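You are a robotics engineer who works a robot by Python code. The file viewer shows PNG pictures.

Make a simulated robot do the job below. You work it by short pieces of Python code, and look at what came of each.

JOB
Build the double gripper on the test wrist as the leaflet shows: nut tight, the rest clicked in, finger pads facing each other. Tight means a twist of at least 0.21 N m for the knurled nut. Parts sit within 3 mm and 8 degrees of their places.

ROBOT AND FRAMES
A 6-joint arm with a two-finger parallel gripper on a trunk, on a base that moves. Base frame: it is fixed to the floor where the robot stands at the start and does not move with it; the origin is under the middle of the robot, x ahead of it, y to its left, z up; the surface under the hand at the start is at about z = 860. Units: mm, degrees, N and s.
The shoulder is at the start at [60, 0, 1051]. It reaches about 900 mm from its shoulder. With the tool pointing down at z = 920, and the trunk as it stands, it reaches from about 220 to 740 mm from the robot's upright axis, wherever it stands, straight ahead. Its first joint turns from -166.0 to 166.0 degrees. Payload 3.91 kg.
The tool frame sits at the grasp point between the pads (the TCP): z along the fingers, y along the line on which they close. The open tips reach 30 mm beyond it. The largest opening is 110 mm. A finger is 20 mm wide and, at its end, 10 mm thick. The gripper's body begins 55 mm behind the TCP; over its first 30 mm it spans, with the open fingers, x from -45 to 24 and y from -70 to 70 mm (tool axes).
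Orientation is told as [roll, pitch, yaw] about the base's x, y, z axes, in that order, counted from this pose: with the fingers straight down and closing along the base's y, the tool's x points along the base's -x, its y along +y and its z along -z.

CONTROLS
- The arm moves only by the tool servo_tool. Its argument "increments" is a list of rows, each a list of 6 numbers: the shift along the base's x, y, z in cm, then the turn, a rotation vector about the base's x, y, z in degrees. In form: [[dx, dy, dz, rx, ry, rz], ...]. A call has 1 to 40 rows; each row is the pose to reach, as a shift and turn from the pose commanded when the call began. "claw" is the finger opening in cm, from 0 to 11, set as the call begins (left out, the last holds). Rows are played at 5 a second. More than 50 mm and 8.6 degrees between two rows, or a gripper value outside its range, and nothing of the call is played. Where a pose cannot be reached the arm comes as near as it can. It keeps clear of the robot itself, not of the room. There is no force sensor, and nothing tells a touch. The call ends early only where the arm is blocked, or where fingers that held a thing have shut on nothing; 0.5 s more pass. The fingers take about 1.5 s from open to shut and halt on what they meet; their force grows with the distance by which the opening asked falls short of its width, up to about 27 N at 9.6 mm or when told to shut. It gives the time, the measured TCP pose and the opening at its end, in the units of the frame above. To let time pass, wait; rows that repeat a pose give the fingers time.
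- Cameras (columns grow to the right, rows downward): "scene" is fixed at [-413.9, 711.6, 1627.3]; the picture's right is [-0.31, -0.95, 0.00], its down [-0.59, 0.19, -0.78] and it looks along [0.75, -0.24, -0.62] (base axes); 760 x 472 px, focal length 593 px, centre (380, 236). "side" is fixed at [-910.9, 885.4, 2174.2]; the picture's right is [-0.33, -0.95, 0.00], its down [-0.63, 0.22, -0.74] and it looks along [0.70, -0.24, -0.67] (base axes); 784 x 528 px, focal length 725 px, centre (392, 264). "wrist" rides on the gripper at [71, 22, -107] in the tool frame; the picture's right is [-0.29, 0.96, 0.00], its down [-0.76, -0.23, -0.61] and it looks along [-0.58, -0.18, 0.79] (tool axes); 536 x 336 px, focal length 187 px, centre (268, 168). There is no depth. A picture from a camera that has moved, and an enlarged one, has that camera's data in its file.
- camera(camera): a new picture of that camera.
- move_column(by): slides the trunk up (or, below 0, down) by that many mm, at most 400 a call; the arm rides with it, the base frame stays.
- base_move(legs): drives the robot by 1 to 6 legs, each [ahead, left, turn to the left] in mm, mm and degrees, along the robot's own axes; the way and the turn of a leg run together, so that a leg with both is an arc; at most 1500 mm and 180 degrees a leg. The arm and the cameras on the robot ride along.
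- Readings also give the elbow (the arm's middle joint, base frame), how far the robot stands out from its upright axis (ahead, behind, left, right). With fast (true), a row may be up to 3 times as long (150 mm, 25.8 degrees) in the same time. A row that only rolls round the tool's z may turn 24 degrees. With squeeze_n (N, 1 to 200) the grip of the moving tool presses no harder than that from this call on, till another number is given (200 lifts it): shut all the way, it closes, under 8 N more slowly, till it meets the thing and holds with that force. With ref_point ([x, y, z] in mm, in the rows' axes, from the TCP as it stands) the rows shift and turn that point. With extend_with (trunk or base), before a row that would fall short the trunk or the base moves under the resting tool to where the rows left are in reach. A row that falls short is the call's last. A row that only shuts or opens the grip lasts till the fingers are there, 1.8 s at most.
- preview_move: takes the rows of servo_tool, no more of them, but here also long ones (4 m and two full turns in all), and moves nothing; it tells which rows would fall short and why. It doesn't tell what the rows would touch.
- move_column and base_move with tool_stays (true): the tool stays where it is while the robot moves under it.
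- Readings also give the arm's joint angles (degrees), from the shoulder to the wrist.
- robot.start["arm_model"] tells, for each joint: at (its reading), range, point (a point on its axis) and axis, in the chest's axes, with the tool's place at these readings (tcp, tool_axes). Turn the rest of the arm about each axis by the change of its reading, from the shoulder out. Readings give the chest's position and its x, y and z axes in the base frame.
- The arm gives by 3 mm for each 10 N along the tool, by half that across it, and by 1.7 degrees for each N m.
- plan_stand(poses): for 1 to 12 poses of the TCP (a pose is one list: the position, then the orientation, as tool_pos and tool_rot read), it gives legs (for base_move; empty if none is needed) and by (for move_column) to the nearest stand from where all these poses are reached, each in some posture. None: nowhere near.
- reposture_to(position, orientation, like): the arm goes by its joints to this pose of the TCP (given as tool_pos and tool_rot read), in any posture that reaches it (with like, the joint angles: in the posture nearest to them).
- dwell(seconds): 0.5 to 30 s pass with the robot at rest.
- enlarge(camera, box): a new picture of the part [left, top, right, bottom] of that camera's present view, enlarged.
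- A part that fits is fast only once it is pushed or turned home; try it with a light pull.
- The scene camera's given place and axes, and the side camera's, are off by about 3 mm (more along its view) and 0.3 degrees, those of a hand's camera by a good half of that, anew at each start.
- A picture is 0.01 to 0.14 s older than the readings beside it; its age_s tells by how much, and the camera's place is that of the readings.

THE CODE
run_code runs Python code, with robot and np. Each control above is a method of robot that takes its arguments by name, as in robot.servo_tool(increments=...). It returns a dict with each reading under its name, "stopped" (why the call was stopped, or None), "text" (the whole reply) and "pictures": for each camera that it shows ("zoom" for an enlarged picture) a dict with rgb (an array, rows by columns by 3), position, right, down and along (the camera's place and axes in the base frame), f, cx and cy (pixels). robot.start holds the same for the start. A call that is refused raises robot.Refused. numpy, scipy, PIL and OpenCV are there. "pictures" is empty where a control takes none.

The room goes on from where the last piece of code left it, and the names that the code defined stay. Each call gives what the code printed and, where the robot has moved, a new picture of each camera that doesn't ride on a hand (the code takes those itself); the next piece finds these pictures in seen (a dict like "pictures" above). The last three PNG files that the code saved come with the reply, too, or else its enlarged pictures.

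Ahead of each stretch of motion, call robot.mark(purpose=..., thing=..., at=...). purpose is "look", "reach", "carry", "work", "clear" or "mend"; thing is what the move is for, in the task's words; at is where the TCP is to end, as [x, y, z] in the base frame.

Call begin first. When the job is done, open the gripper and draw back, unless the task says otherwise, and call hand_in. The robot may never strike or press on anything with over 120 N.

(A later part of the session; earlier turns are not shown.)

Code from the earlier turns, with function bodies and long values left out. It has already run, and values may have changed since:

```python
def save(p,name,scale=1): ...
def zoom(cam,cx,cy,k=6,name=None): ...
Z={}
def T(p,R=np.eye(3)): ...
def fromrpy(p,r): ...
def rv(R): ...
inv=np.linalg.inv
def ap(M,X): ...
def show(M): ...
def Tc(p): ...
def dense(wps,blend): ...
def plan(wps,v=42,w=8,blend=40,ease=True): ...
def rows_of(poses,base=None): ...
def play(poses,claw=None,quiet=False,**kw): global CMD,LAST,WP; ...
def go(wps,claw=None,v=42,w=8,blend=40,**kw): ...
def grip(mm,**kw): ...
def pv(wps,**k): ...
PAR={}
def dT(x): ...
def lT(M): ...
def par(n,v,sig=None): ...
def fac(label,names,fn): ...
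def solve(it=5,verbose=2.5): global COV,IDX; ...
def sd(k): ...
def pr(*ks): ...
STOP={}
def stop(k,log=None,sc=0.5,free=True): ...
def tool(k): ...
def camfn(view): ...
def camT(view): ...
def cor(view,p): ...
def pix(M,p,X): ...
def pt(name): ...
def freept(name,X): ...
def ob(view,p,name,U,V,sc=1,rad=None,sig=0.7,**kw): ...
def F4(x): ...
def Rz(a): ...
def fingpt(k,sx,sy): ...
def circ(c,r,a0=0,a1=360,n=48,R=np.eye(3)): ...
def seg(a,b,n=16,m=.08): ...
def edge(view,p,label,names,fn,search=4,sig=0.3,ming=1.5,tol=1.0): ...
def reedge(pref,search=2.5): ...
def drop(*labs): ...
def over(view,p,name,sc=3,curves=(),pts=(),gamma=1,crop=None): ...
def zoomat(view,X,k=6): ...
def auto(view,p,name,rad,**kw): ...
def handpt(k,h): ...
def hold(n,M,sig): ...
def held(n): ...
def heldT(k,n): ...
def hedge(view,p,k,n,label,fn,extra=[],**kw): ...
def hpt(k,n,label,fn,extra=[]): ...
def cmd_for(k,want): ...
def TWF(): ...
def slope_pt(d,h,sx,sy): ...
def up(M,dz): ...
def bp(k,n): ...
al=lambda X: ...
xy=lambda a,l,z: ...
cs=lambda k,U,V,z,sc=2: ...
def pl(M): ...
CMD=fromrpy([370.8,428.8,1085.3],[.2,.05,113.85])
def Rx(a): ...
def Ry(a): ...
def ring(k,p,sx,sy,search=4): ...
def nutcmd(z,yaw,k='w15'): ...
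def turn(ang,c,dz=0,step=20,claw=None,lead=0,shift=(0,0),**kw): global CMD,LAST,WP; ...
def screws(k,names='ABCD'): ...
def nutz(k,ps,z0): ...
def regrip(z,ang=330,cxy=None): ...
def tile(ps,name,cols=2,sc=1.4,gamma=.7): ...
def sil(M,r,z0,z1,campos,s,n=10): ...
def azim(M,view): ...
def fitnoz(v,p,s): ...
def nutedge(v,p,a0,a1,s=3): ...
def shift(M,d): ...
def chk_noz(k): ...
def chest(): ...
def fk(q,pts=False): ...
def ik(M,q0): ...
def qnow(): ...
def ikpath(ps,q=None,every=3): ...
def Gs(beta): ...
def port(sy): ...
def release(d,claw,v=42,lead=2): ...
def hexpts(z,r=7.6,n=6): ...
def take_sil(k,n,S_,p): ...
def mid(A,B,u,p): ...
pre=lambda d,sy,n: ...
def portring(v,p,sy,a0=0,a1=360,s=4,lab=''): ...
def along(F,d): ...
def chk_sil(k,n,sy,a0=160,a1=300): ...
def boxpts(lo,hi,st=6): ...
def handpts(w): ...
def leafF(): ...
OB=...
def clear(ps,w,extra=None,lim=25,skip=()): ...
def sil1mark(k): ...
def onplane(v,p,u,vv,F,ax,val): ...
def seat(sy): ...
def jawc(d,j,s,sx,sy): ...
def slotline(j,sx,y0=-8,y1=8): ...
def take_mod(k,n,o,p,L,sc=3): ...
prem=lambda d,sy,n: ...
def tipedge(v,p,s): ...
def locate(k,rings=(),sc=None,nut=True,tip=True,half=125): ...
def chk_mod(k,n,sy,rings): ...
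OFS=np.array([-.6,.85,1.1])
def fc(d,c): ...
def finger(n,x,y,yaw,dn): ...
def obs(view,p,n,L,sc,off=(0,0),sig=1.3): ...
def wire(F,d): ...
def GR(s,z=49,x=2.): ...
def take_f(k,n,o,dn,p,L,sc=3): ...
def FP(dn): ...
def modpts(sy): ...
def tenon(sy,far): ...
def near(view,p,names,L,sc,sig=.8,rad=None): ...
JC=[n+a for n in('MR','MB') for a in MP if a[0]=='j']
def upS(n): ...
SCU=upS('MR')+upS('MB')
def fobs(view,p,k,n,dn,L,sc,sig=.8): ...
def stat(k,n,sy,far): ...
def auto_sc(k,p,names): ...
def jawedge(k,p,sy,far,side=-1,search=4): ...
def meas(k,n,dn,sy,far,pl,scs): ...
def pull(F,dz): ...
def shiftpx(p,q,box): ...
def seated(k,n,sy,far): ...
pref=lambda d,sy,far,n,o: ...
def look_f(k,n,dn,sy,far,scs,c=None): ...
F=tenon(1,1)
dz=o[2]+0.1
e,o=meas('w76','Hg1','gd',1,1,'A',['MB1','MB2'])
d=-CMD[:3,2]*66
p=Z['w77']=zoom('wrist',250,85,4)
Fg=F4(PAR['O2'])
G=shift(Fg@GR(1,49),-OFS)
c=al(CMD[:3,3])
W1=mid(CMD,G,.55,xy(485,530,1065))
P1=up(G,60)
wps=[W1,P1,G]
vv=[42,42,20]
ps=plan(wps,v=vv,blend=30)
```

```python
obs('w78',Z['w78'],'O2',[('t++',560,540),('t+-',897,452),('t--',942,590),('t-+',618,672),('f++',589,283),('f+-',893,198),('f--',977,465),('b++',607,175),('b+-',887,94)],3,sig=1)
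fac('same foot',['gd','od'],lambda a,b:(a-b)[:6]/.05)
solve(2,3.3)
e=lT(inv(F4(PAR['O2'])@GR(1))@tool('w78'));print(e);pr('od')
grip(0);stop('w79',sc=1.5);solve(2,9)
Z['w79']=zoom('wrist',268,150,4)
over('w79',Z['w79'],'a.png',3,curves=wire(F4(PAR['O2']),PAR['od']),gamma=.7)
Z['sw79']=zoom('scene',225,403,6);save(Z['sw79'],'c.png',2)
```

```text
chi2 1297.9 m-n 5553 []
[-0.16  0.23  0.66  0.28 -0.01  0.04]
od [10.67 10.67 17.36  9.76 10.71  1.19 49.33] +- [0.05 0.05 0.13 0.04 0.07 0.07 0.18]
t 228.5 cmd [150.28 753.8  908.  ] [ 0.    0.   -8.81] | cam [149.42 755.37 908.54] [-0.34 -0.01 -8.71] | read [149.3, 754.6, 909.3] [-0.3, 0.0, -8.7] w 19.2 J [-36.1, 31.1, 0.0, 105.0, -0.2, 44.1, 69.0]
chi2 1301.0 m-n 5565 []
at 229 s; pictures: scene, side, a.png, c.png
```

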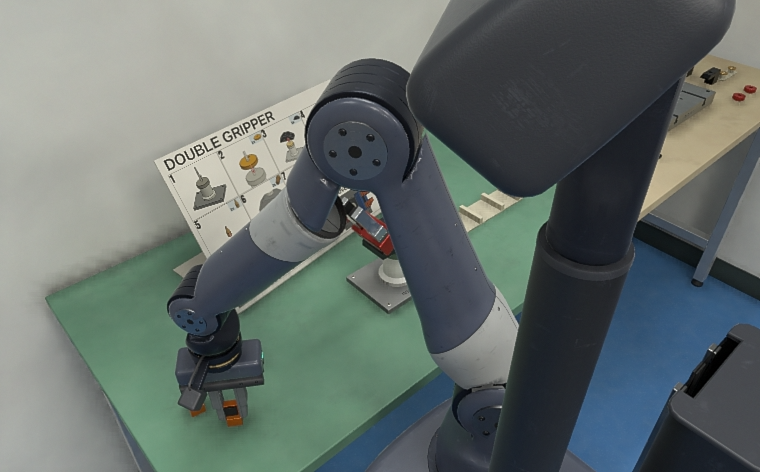

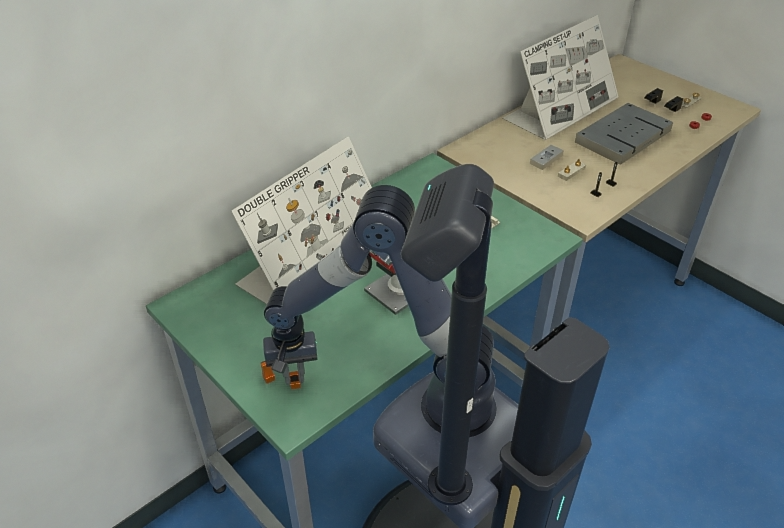

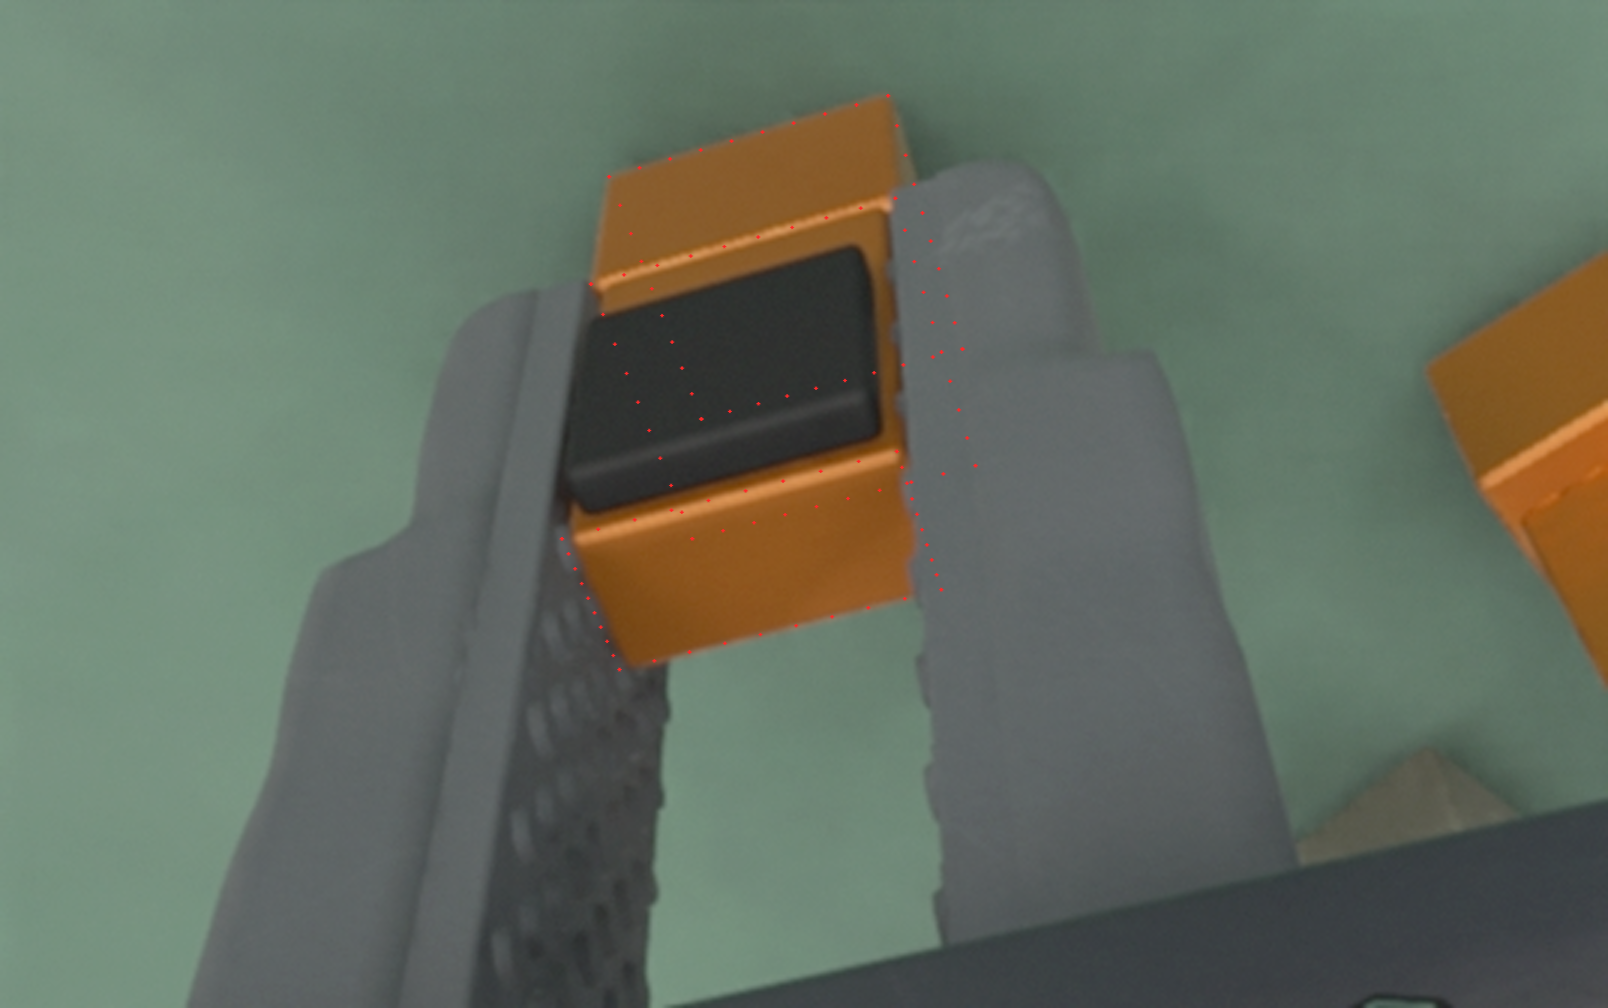

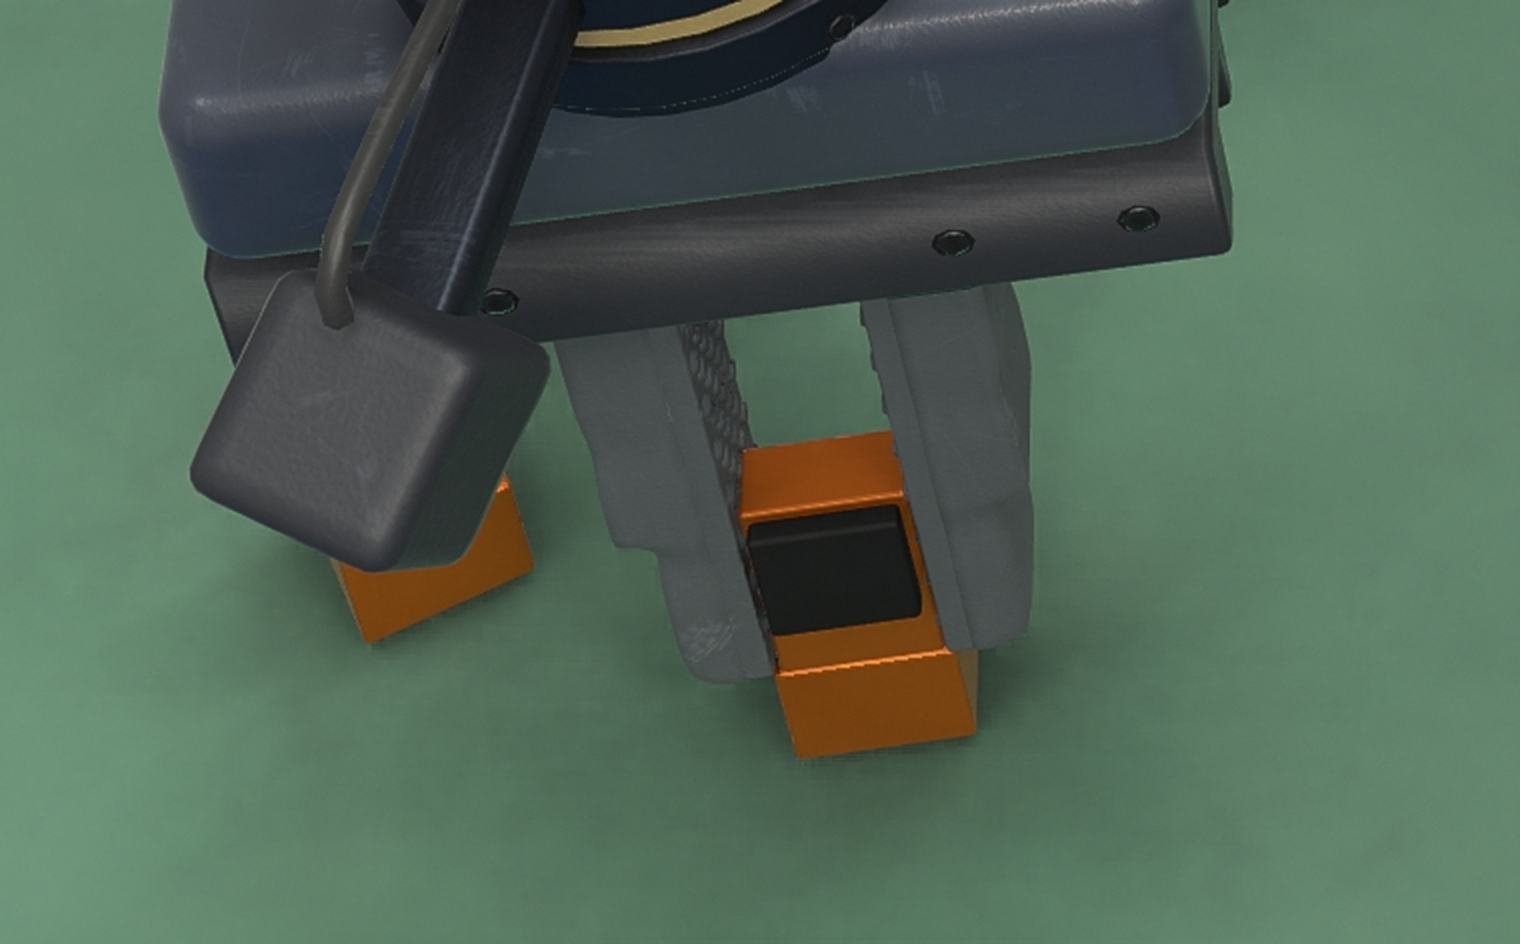

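```python
take_f('w79','Ho2','O2','od',Z['w79'],[('t++',570,537),('t+-',906,449),('t-+',627,670),('f++',592,282),('f+-',896,197),('b++',609,175),('b+-',890,94)])
fobs('scene',Z['sw79'],'w79','Ho2','od',[('f+-',777,674),('b+-',797,759),('b++',975,735),('t--',743,451),('t+-',740,516)],2,1)
solve(2,3.3);print(show(inv(held('Ho2'))))
OB.pop('o2',None)
F=tenon(-1,1)
for k in('w56','w57','w60'):print(k,F[:3,:3].T@((tool(k)@held('Ho2'))[:3,3]-(STOP[k]['T']@held('Ho2'))[:3,3]))
print(F[:3,:3].T@OFS)
OR=F[:3,:3].T@OFS
A=pref(50,-1,1,'Ho2',OR);B=pref(17,-1,1,'Ho2',OR)
print(al(A[:3,3]),al(B[:3,3]),show(B))
W1=up(CMD,45)
W2=mid(CMD,A,.25,xy(432,520,1065))
W3=mid(CMD,A,.55,xy(428,330,1135))
W4=mid(CMD,A,.88,xy(510,150,1138))
wps=[W1,W2,W3,W4,A,B];vv=[28,44,44,44,32,20]
ps=plan(wps,v=vv,blend=55)
clear(ps,20,ap(held('Ho2'),FP('od')),lim=55);ikpath(ps,every=2);print(robot.preview_move(increments=rows_of(ps))['text'])
```

```text
chi2 1305.0 m-n 5588 [('w24 cam', array([ 0.5, -0.9, -2.5, -0.6, -0. , -0.2])), ('w6:G1b--', array([-3.2,  0.1]))]
tool in finger [ 2.25  0.04 49.08] [   0.05   -0.11 -179.91]
chi2 1307.6 m-n 5598 []
[ 2.26  0.04 49.08] [   0.03   -0.12 -179.9 ]
w56 [ 0.68 -1.71  0.97]
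w57 [ 0.45 -1.56 -0.05]
w60 [ 0.63 -2.09  0.14]
[ 0.2  -1.47  0.32]
[ 534.6   110.08 1101.1 ] [ 534.58  128.97 1074.04] [ 435.9   335.25 1074.04] [34.94 -0.14 24.07]
clearance {'table': (3.5, 0), 'nozzle': (41.1, 13), 'o1': (25.4, 0), 'bluem': (24.7, 19), 'bluej': (17.1, 19), 'bluet1': (6.8, 19), 'bluet2': (30.8, 19), 'fr0': (20.6, 11), 'holder': (40.0, 1)} rows 20
0 [444. 628. 919.] [-36.  30. 105.  -0.  45.  69.] 0.0 wrist [ 444.  627. 1124.]
2 [442. 611. 967.] [-33.  22. 105.   1.  52.  65.] 0.0 wrist [ 441.  608. 1172.]
4 [ 436.  555. 1029.] [-23.  10. 108.   6.  59.  48.] 0.0 wrist [ 431.  534. 1233.]
6 [ 431.  486. 1077.] [ -8.   1. 108.  11.  68.  27.] 0.0 wrist [ 424.  449. 1278.]
8 [ 430.  407. 1106.] [ 11.  -1. 105.  16.  77.   5.] 0.0 wrist [ 421.  355. 1304.]
10 [ 435.  327. 1131.] [ 28.   4.  97.  18.  86. -15.] 0.0 wrist [ 425.  259. 1324.]
12 [ 465.  249. 1136.] [ 38.  16.  84.  21.  94. -29.] 0.0 wrist [ 457.  164. 1323.]
14 [ 500.  173. 1136.] [ 44.  30.  66.  23. 103. -37.] 0.0 wrist [ 495.   72. 1314.]
16 [ 528.  121. 1110.] [ 47.  43.  53.  24. 109. -42.] 0.0 wrist [ 527.    7. 1280.]
18 [ 535.  125. 1079.] [ 46.  45.  55.  25. 106. -44.] 0.0 wrist [ 534.    8. 1247.]
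19 [ 535.  129. 1074.] [ 46.  44.  56.  25. 105. -45.] 0.0 wrist [ 534.   11. 1242.]
max joint step 11.6
every row is in reach
at 229 s; pictures: scene, side
```

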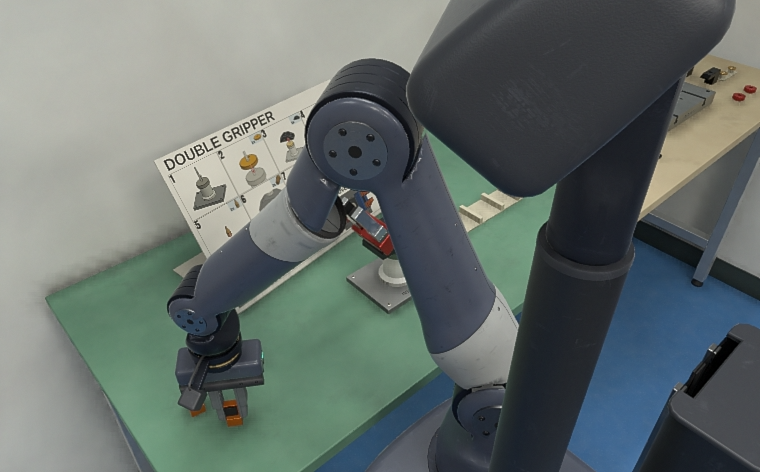

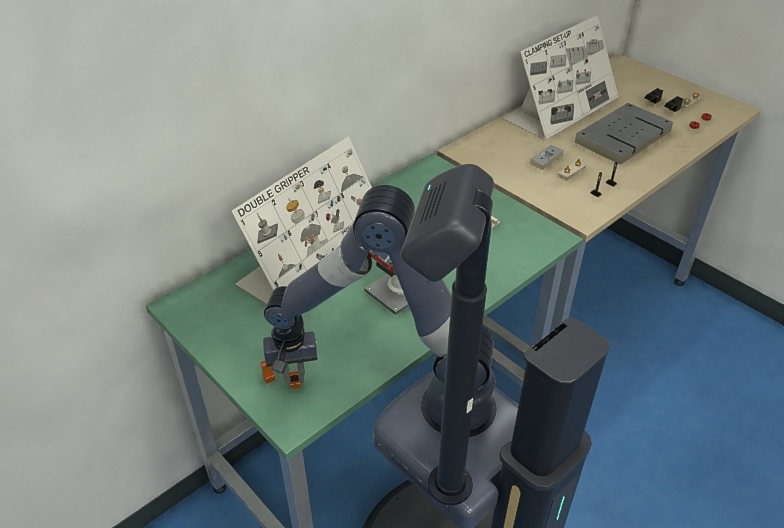

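```python
OR=np.array([.45,-1.6,.2])
A=pref(50,-1,1,'Ho2',OR);B=pref(17,-1,1,'Ho2',OR)
W2=mid(CMD,A,.25,xy(430,520,1075))
W3=mid(CMD,A,.55,xy(420,320,1160))
W4=mid(CMD,A,.88,xy(508,148,1145))
wps=[W1,W2,W3,W4,A,B]
ps=plan(wps,v=vv,blend=55)
c=clear(ps,20,ap(held('Ho2'),FP('od')),lim=55,skip=('table','bluet1','bluej','bluem','o1','bluet2'));r=robot.preview_move(increments=rows_of(ps))['text'];print(r)
if c>30 and 'every row' in r:
    robot.mark(purpose='carry',thing='orange finger',at=list(pref(0,-1,1,'Ho2',OR)[:3,3]))
    play(ps)
    print(SCU)
    stop('w80',sc=4);solve(2,9);screws('w80','ABCD');solve(2,9)
    e,o=look_f('w80','Ho2','od',-1,1,SCU[:2],c=(275,108,2.6))
```

```text
clearance {'fr0': (39.8, 11), 'holder': (40.0, 1)} rows 20
every row is in reach
t 232.8 cmd [ 436.2   335.19 1074.06] [34.94 -0.14 24.07] | cam [ 436.5   336.98 1075.47] [34.91  0.02 24.19] | read [436.7, 335.3, 1076.9] [34.7, -0.1, 24.1] w 19.2 J [45.3, 44.2, 0.0, 55.7, 24.6, 105.0, -44.2]
['MR1', 'MR2', 'MB1', 'MB2']
chi2 1315.1 m-n 5610 []
A hidden -6; B [1.5 3. ]; C [3.6 3.5]; D [2.9 1.8]; chi2 1320.0 m-n 5616 []
screw miss attempt to get argmin of an empty sequence
chi2 1320.0 m-n 5616 []
in tenon [-0.72  0.37 18.69  0.18 -0.16 -0.09] off [-0.27 -1.24  1.89] typ [ 0.2  -1.47  0.32]
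at 233 s; pictures: scene, side, b.png, c.png
```

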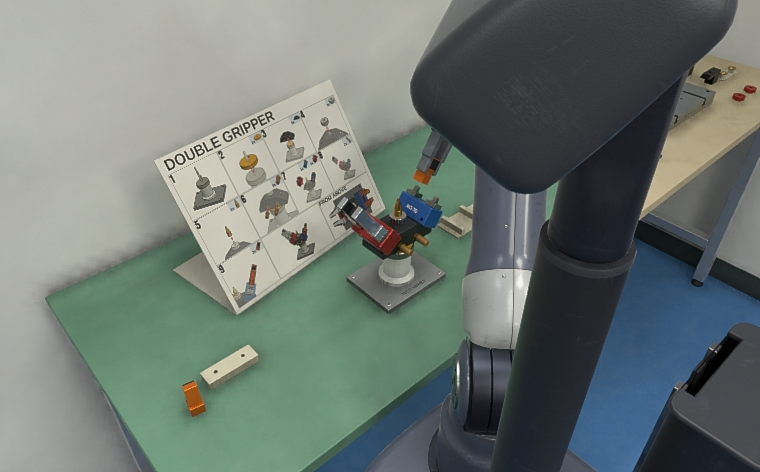

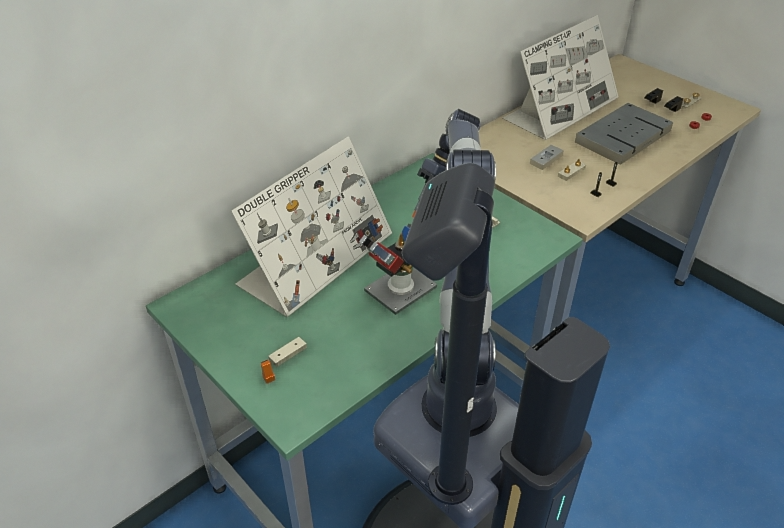

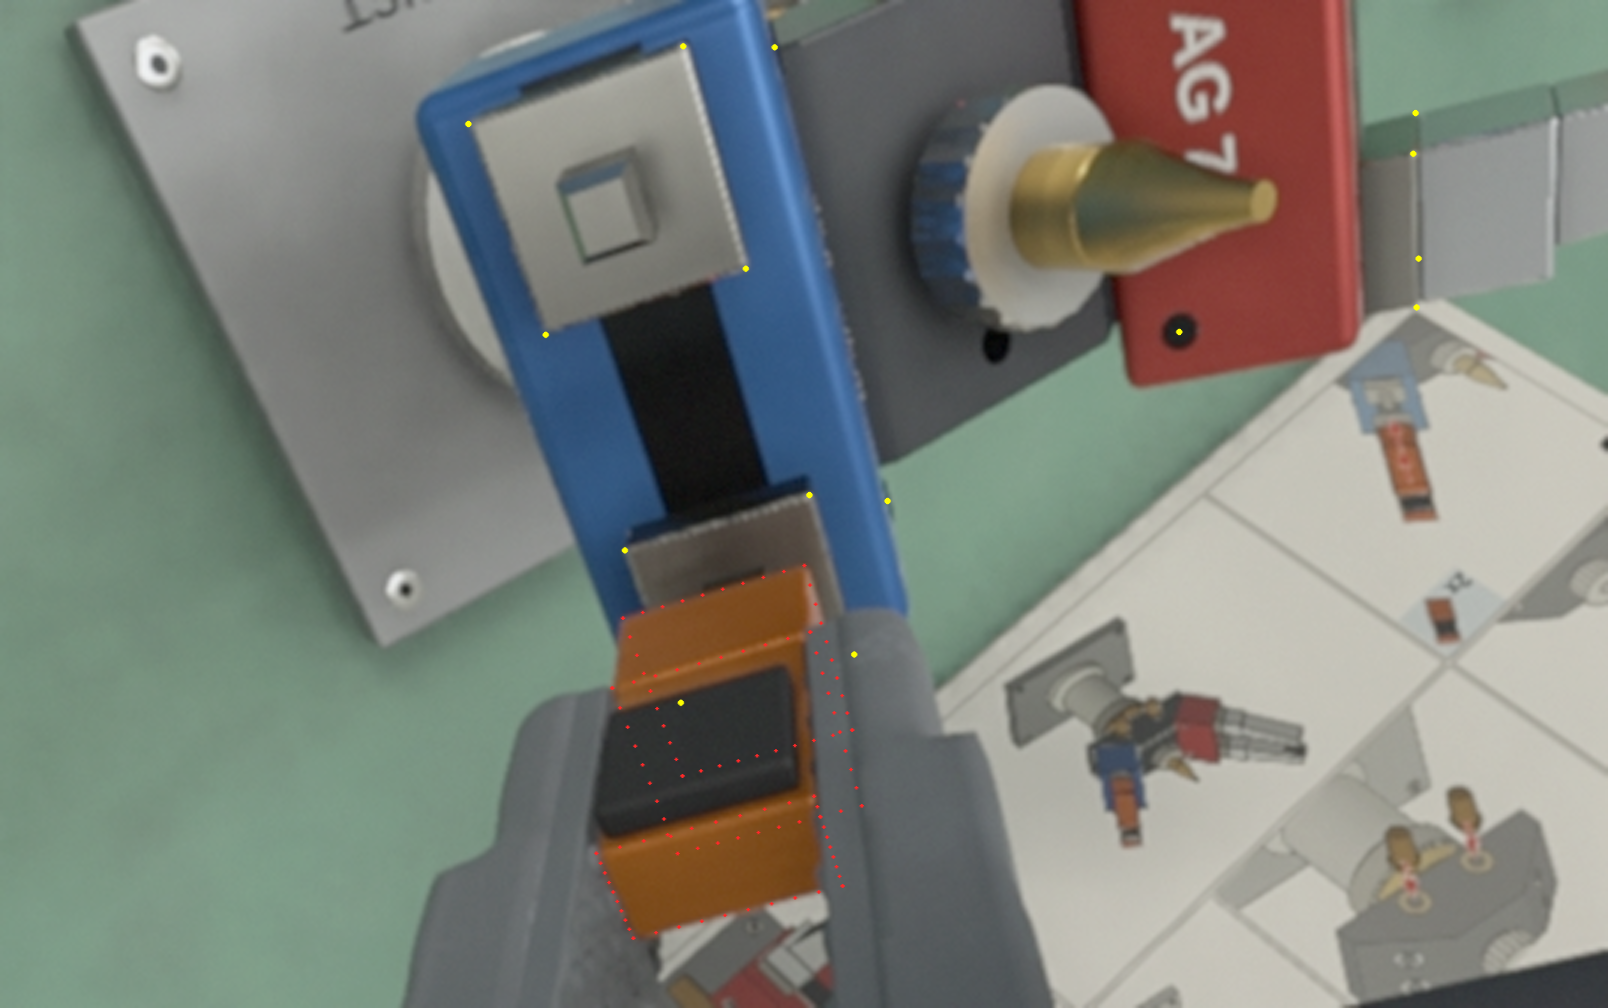

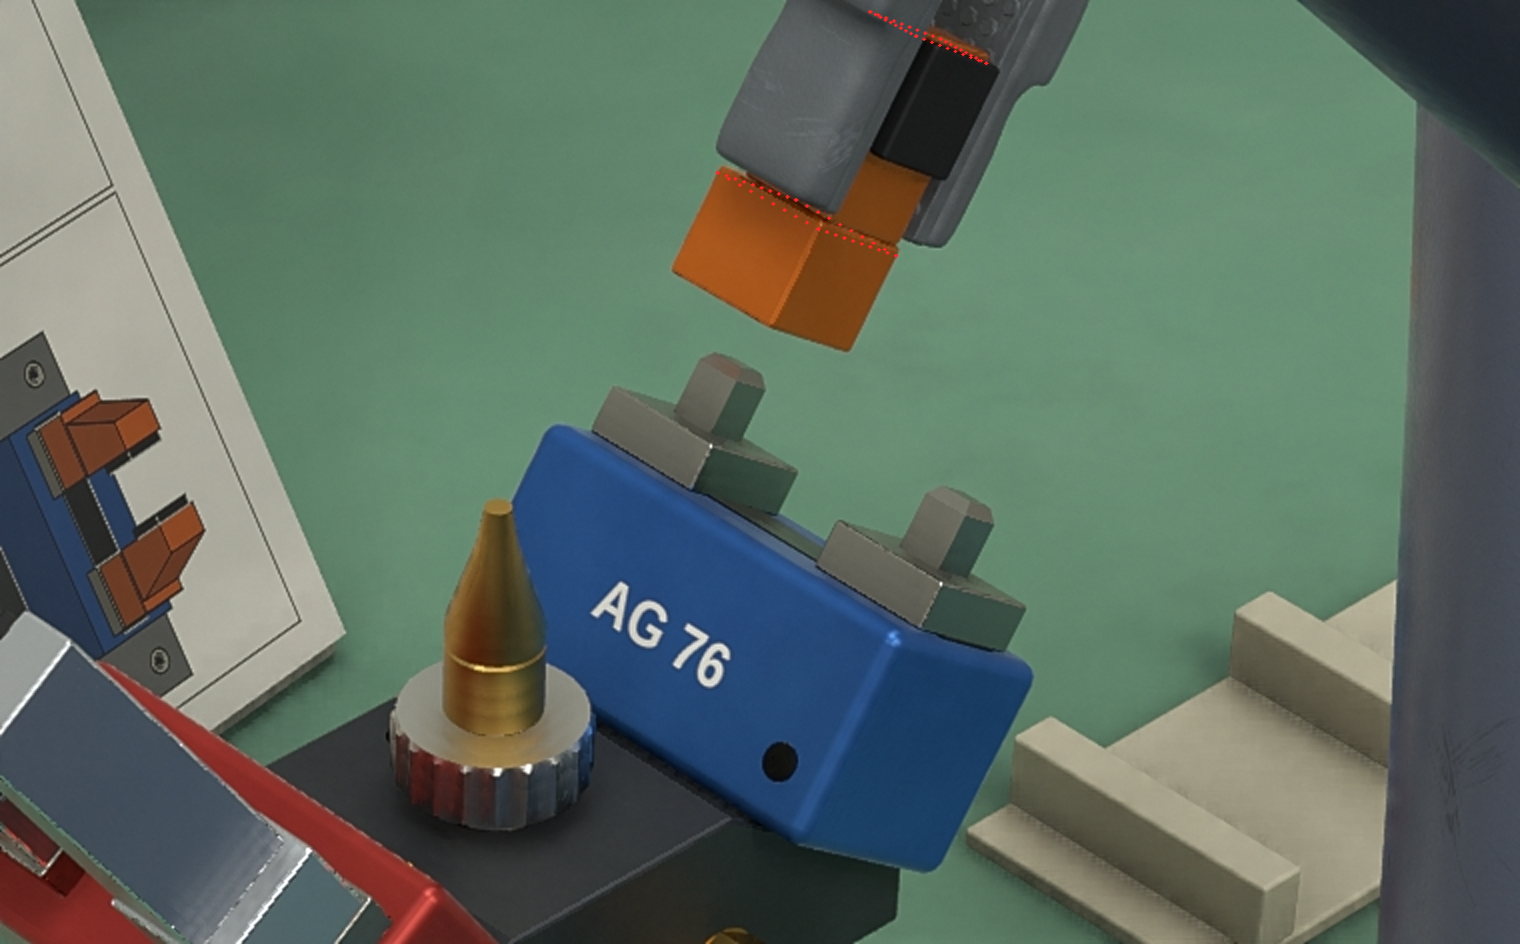

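```python
near('w80',Z['w80'],JC,[(470,123),(685,43),(748,266),(546,333),(626,549),(811,493)],3,.6)
near('w80',Z['w80'],SCU,[(1180,331)],3,.4)
fobs('scene',Z['sw80'],'w80','Ho2','od',[('b--',672,271),('b+-',773,326),('b++',849,352),('f--',721,167),('f+-',821,221),('f++',897,249)],2,1)
solve(2,3.3);e,o=stat('w80','Ho2',-1,1)
F=tenon(-1,1)
if np.abs(e[:2]).max()<1.5:
    go([along(F,[-.3*e[0],-.3*e[1],-11.3])],v=4)
    stop('w81',sc=4);solve(2,9);screws('w81','BCD');solve(2,9)
    RS=[n for n in('MR1','MR2') if al(pt(n))[0]>512]
    e,o=look_f('w81','Ho2','od',-1,1,RS,c=(275,108,2.6))
```

```text
MBj-1,1,-1 1.9; MBj-1,-1,-1 3.7; MBj-1,-1,1 3.5; MBj-1,1,1 1.9; MBj1,1,-1 1.8; MBj1,-1,-1 2.6; 
MR2 1.2; 
chi2 1337.4 m-n 5642 []
in tenon [-0.61  0.47 19.66  0.1  -0.16 -0.17] off [-0.39 -1.16  2.18] typ [ 0.2  -1.47  0.32]
t 234.1 cmd [ 433.35  341.12 1064.87] [34.94 -0.14 24.07] | cam [ 433.82  341.57 1065.89] [34.87  0.22 24.18] | read [433.3, 342.0, 1066.6] [34.8, 0.1, 24.1] w 19.2 J [44.8, 43.8, 0.0, 58.1, 24.5, 103.1, -44.6]
chi2 1340.4 m-n 5654 []
B [0.6 3. ]; C [2.1 2.9]; D [1.2 1.4]; chi2 1342.6 m-n 5660 []
MR2 [-0.4  0.4]; chi2 1343.5 m-n 5662 []
in tenon [ 0.06  0.31  7.56  0.09 -0.29 -0.2 ] off [ 0.09 -1.17  1.37] typ [ 0.2  -1.47  0.32]
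at 234 s; pictures: scene, side, b.png, c.png
```

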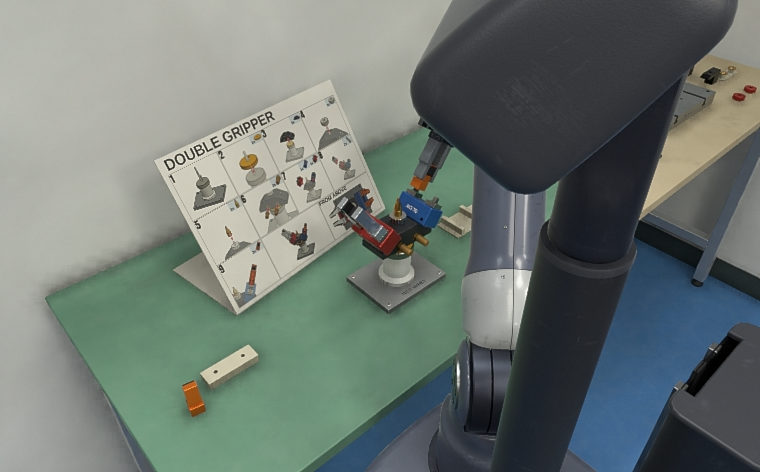

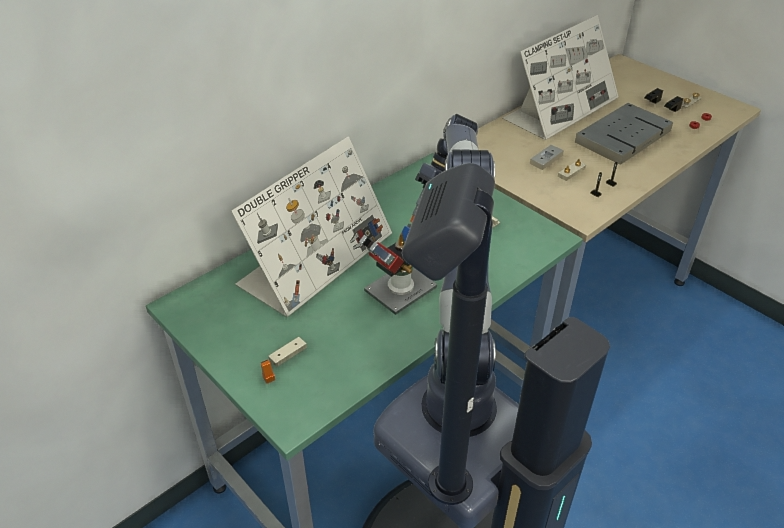

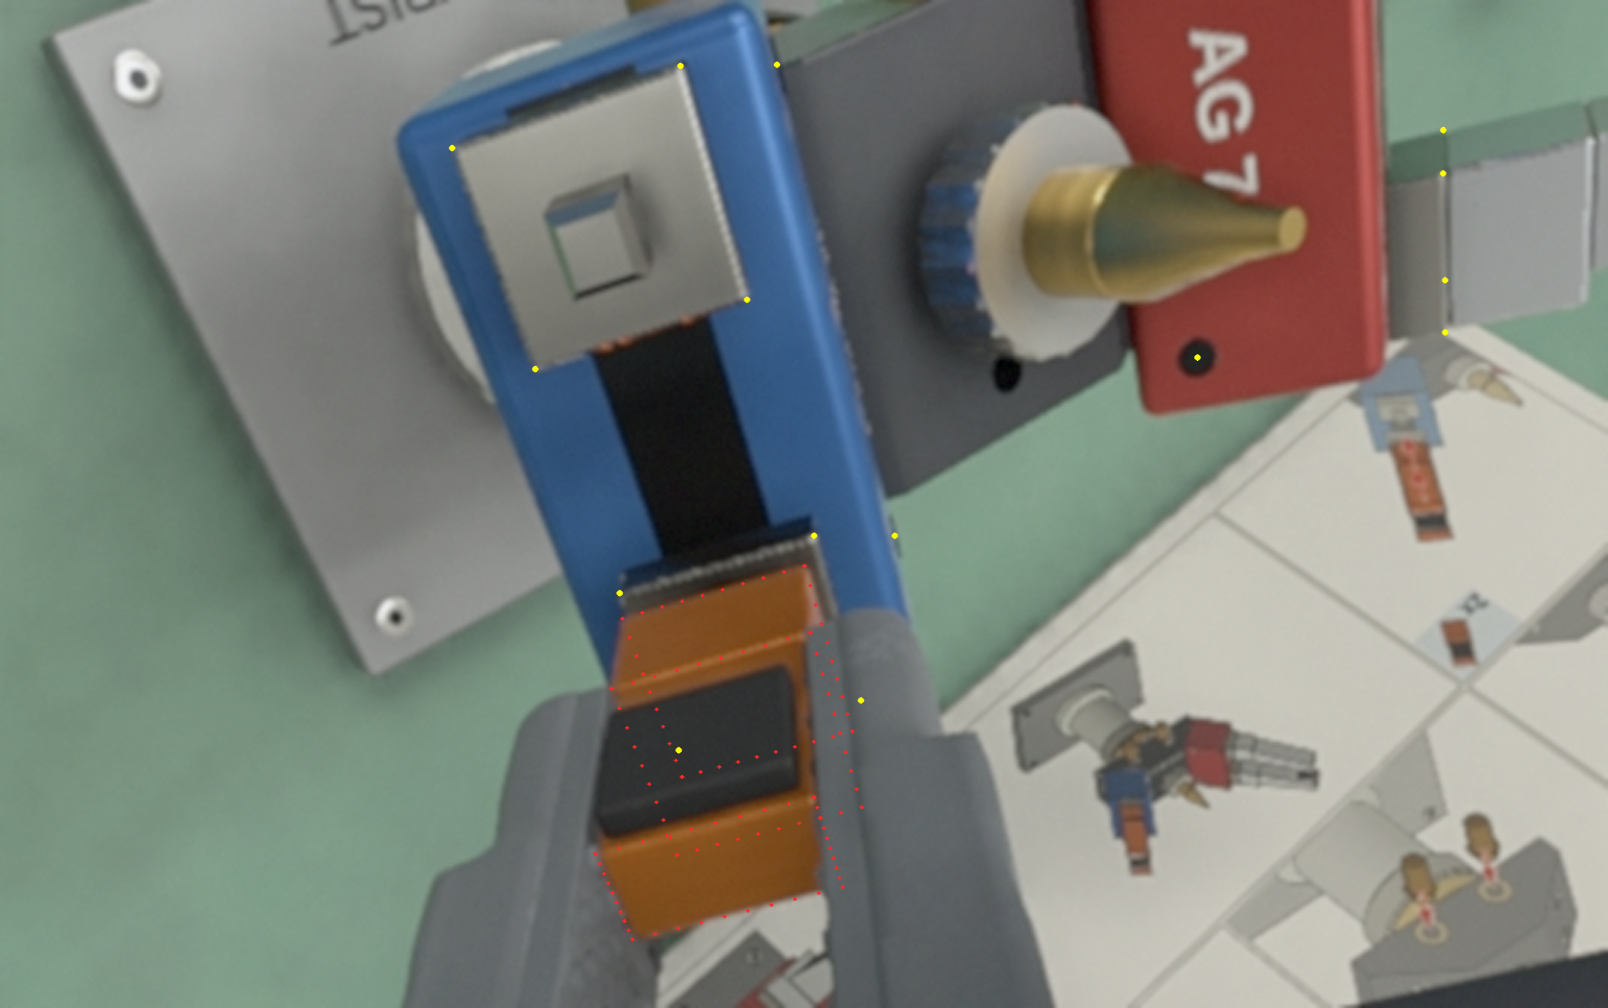

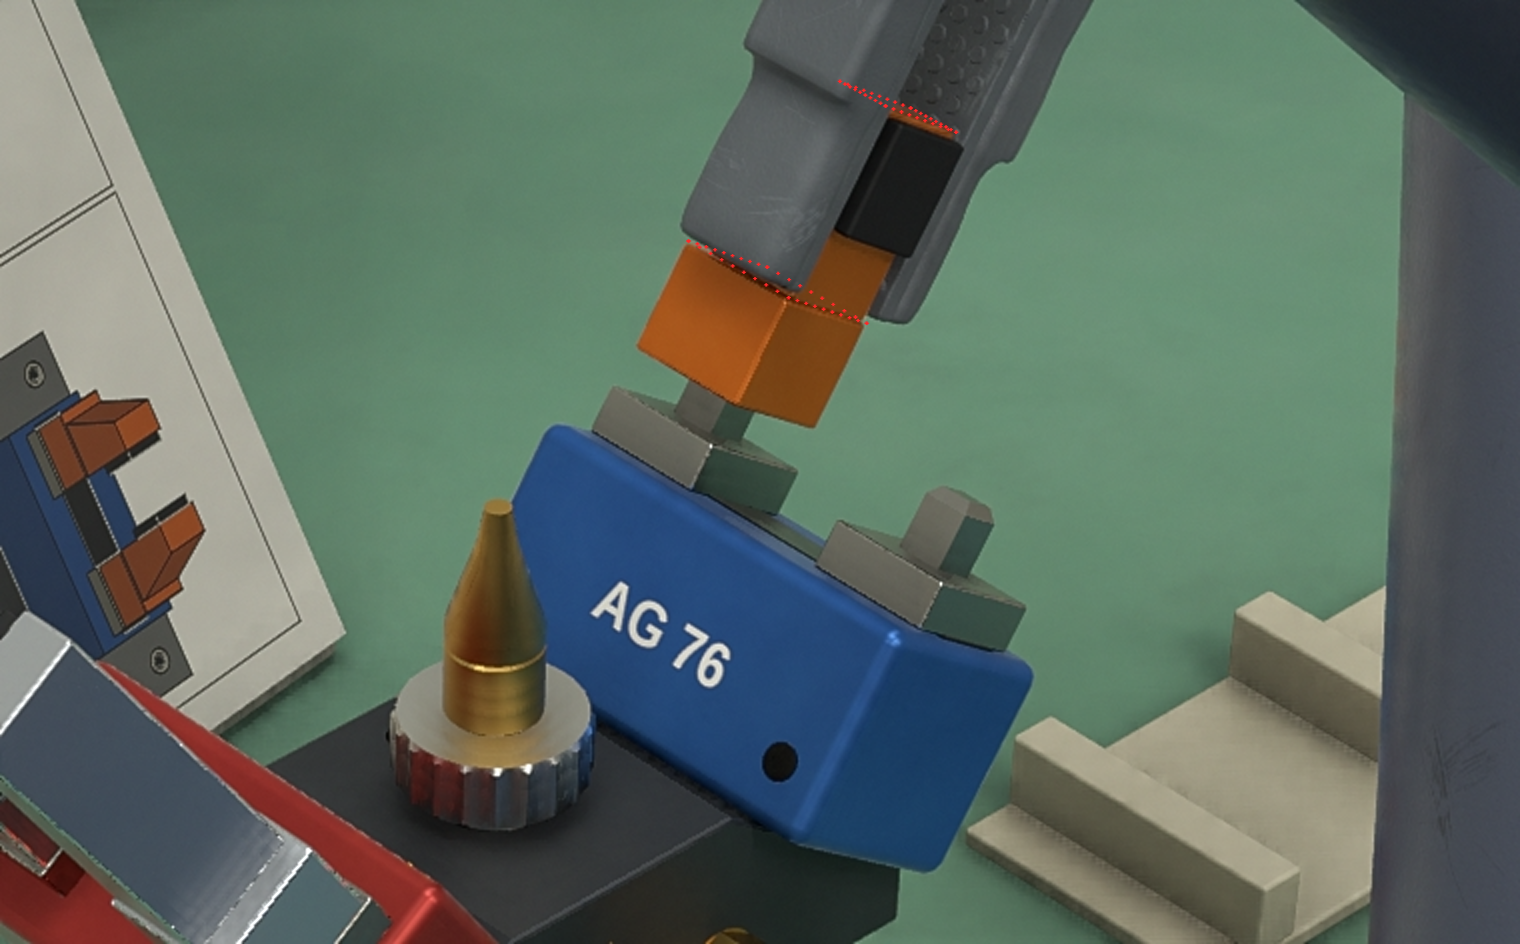

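```python
fobs('scene',Z['sw81'],'w81','Ho2','od',[('b--',637,347),('b+-',738,402),('b++',814,429),('f--',686,243),('f+-',786,298),('f++',862,326)],2,1)
solve(2,3.3);e,o=stat('w81','Ho2',-1,1);ofree=o[2]
tg=along(F,[-.6*e[0],-.6*e[1],-(e[2]-.5+6.3)])
robot.mark(purpose='work',thing='orange finger',at=list(tg[:3,3]))
go([tg],v=4)
def measR(k,n,far,c):
    stop(k,sc=4);solve(2,9);screws(k,'BCD');solve(2,9);return look_f(k,n,'od',-1,far,RS,c=c)
e,o=measR('w82','Ho2',1,(275,108,2.6))
```

```text
chi2 1350.9 m-n 5674 []
in tenon [-0.11  0.26  7.2   0.08 -0.36 -0.16] off [-0.01 -1.2   1.18] typ [ 0.2  -1.47  0.32]
t 235.4 cmd [ 430.21  348.   1054.3 ] [34.94 -0.14 24.07] | cam [ 431.14  343.26 1060.63] [34.96 -0.16 24.03] | read [431.9, 345.5, 1060.8] [35.0, -0.1, 24.1] w 19.2 J [44.6, 43.6, 0.0, 59.4, 24.7, 101.9, -44.9]
chi2 1362.3 m-n 5686 []
B [-1.8  3.1]; C [0.3 3.1]; D [-0.3  0.8]; chi2 1368.0 m-n 5692 []
MR2 [-0.5  0. ]; chi2 1368.8 m-n 5694 []
in tenon [ 0.5   0.23  1.27 -0.14 -0.03 -0.06] off [ 0.52 -1.07  8.22] typ [ 0.2  -1.47  0.32]
at 235 s; pictures: scene, side, b.png, c.png
```

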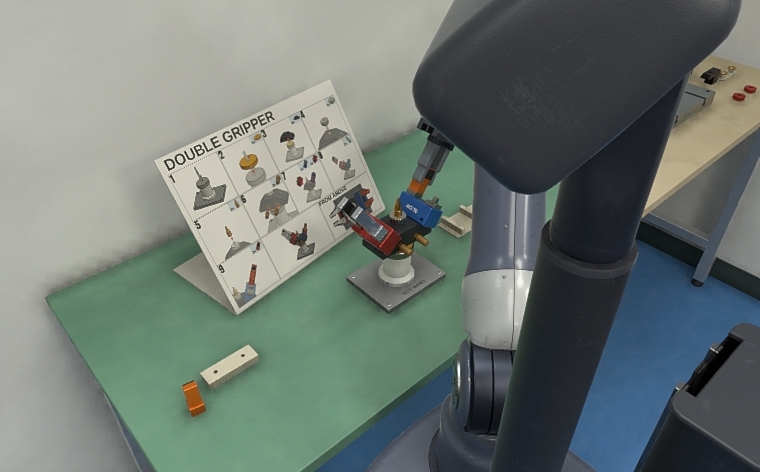

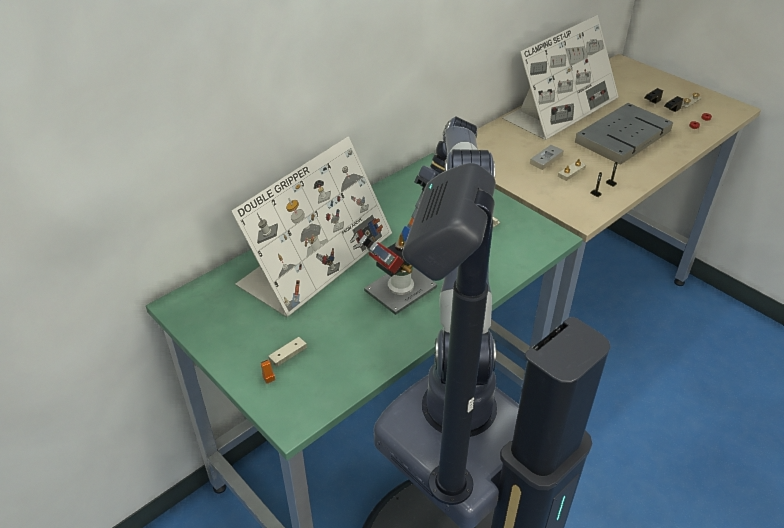

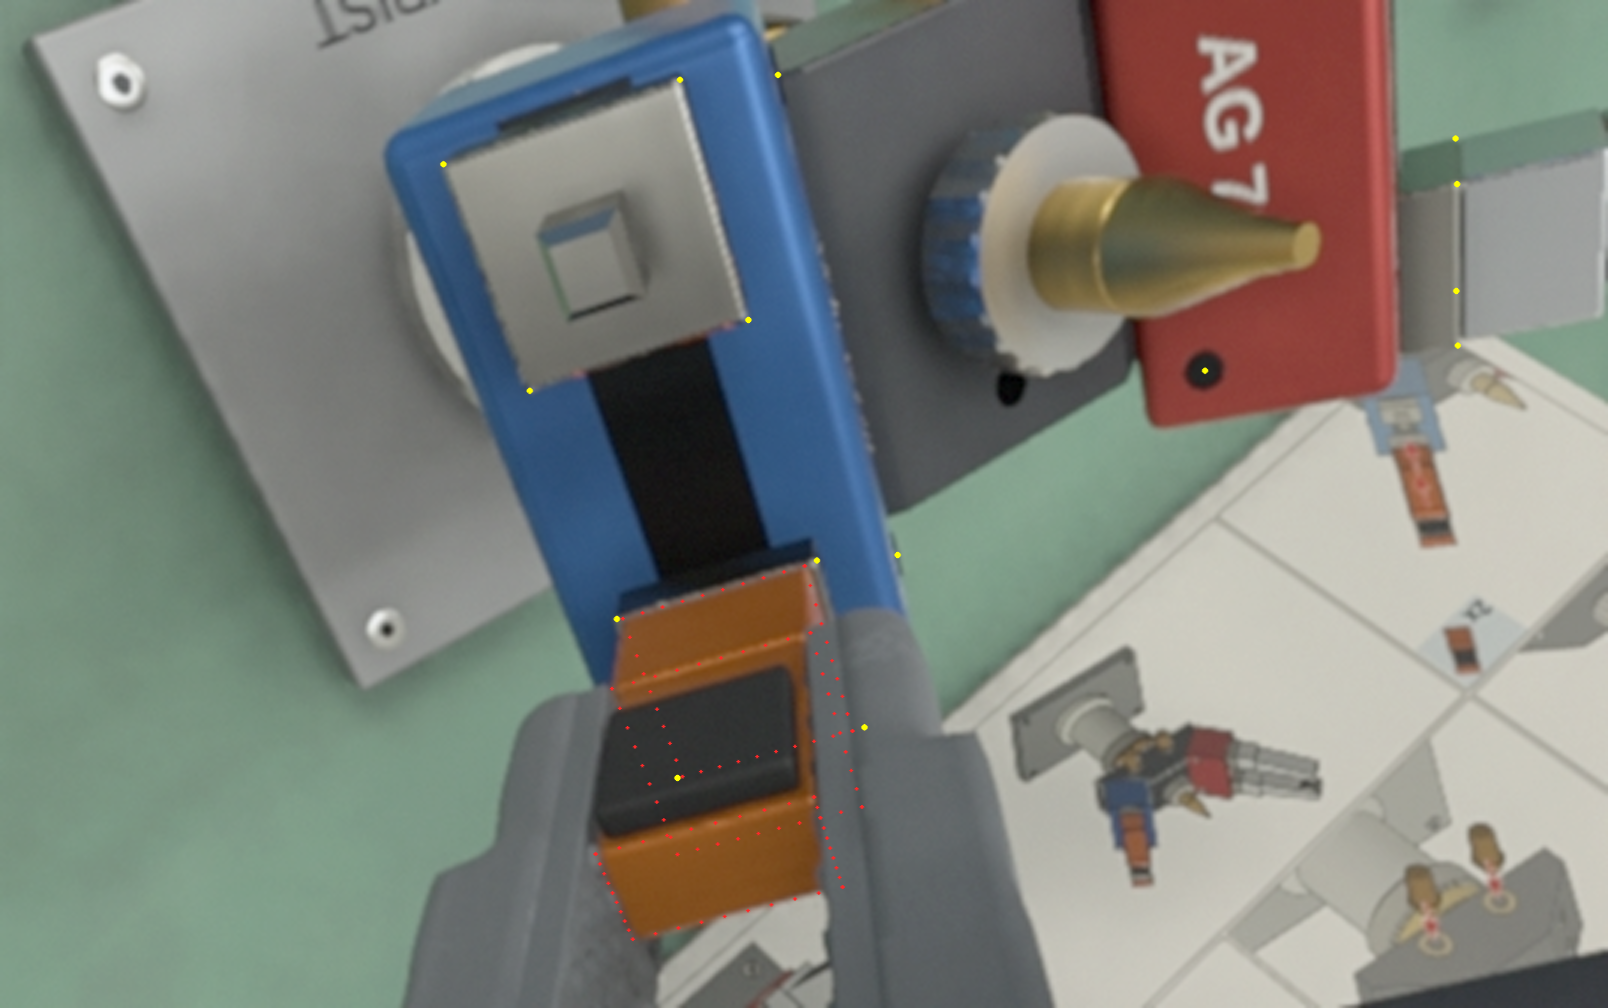

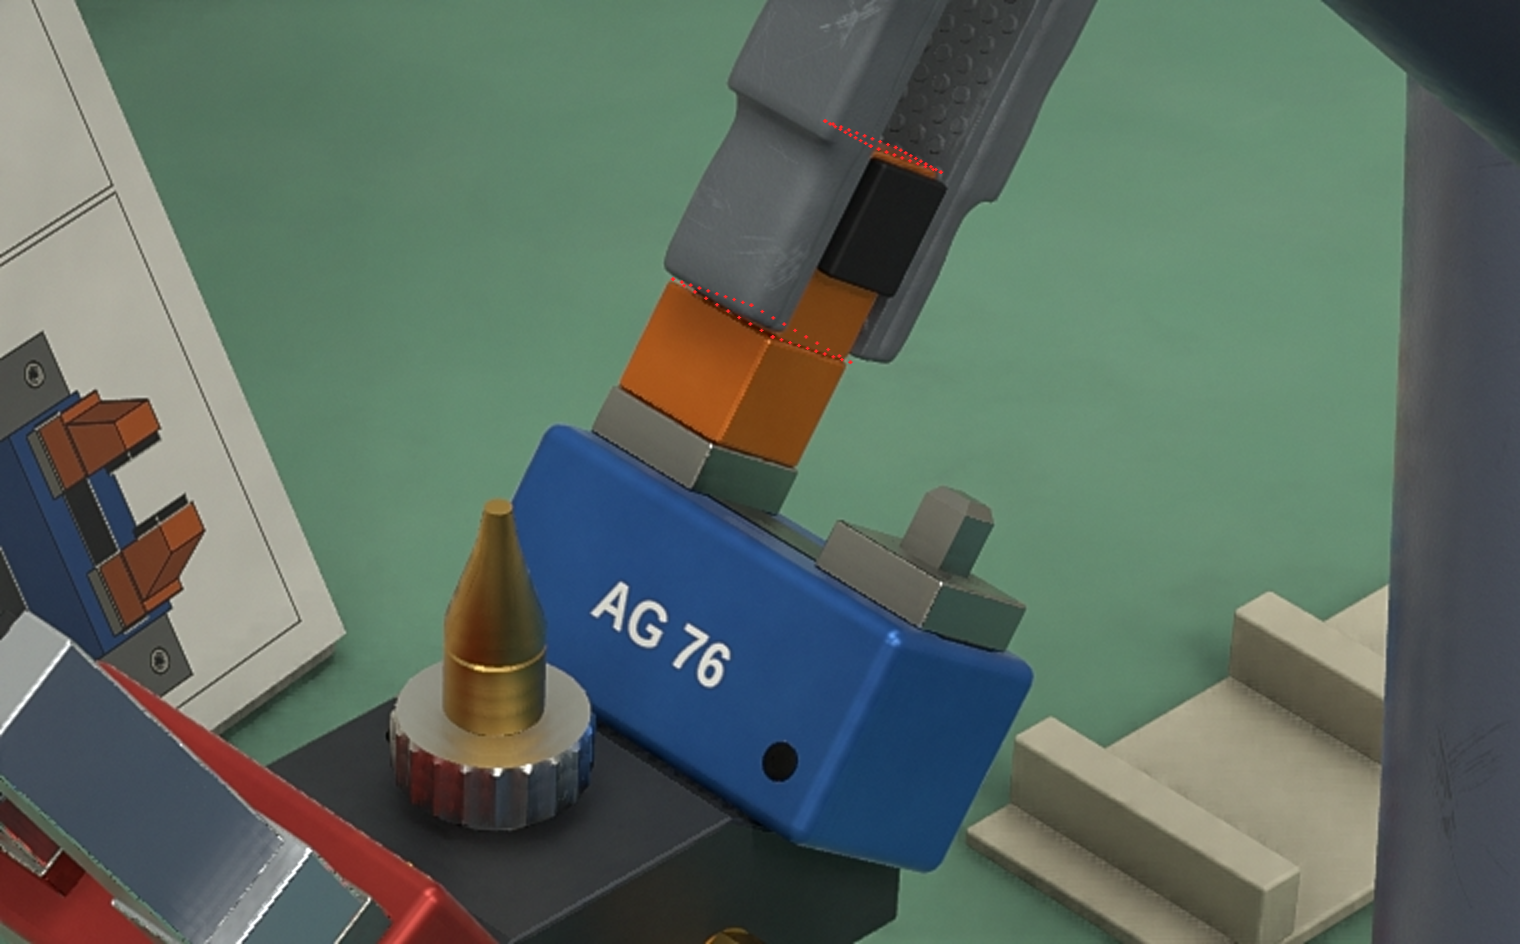

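```python
SE=[('b--',619,386),('b+-',720,442),('b++',795,467),('f--',670,283),('f+-',769,340),('f++',846,365)]
fobs('scene',Z['sw82'],'w82','Ho2','od',SE,2,1)
solve(2,3.3);e,o=stat('w82','Ho2',-1,1)
dz=o[2]+0.4
robot.mark(purpose='work',thing='orange finger',at=list(along(F,[0,0,dz])[:3,3]))
pull(F,dz)
e,o=measR('w83','Ho2',1,(275,108,2.6))
print('finger in scene',shiftpx(Z['sw82'],Z['sw83'],(320,135,430,192)),'hand in scene',shiftpx(Z['sw82'],Z['sw83'],(325,10,400,135)),'module in wrist',shiftpx(Z['w82'],Z['w83'],(140,20,260,140)))
```

```text
chi2 1379.1 m-n 5706 []
in tenon [ 0.27  0.17  0.75 -0.12 -0.1  -0.01] off [ 0.38 -1.12  7.9 ] typ [ 0.2  -1.47  0.32]
t 236.7 cmd [ 432.15  343.67 1061.1 ] [34.94 -0.14 24.07] | cam [ 431.23  343.3  1060.69] [34.95 -0.05 24.07] | read [432.0, 345.6, 1060.8] [35.0, 0.0, 24.1] w 19.2 J [44.7, 43.7, 0.0, 59.2, 24.6, 102.1, -44.9]
chi2 1387.4 m-n 5718 []
B [-1.3  3.6]; C [0.7 3.3]; D [-0.1  1.1]; chi2 1392.3 m-n 5724 []
MR2 [-0.4 -0. ]; chi2 1392.8 m-n 5726 []
in tenon [ 0.44  0.24  1.11 -0.14 -0.17 -0.02] off [ 0.54 -1.05 -0.06] typ [ 0.2  -1.47  0.32]
finger in scene [-0.12 -0.13] hand in scene [-0.23 -0.  ] module in wrist [-0.02  0.04]
at 237 s; pictures: scene, side, b.png, c.png
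```

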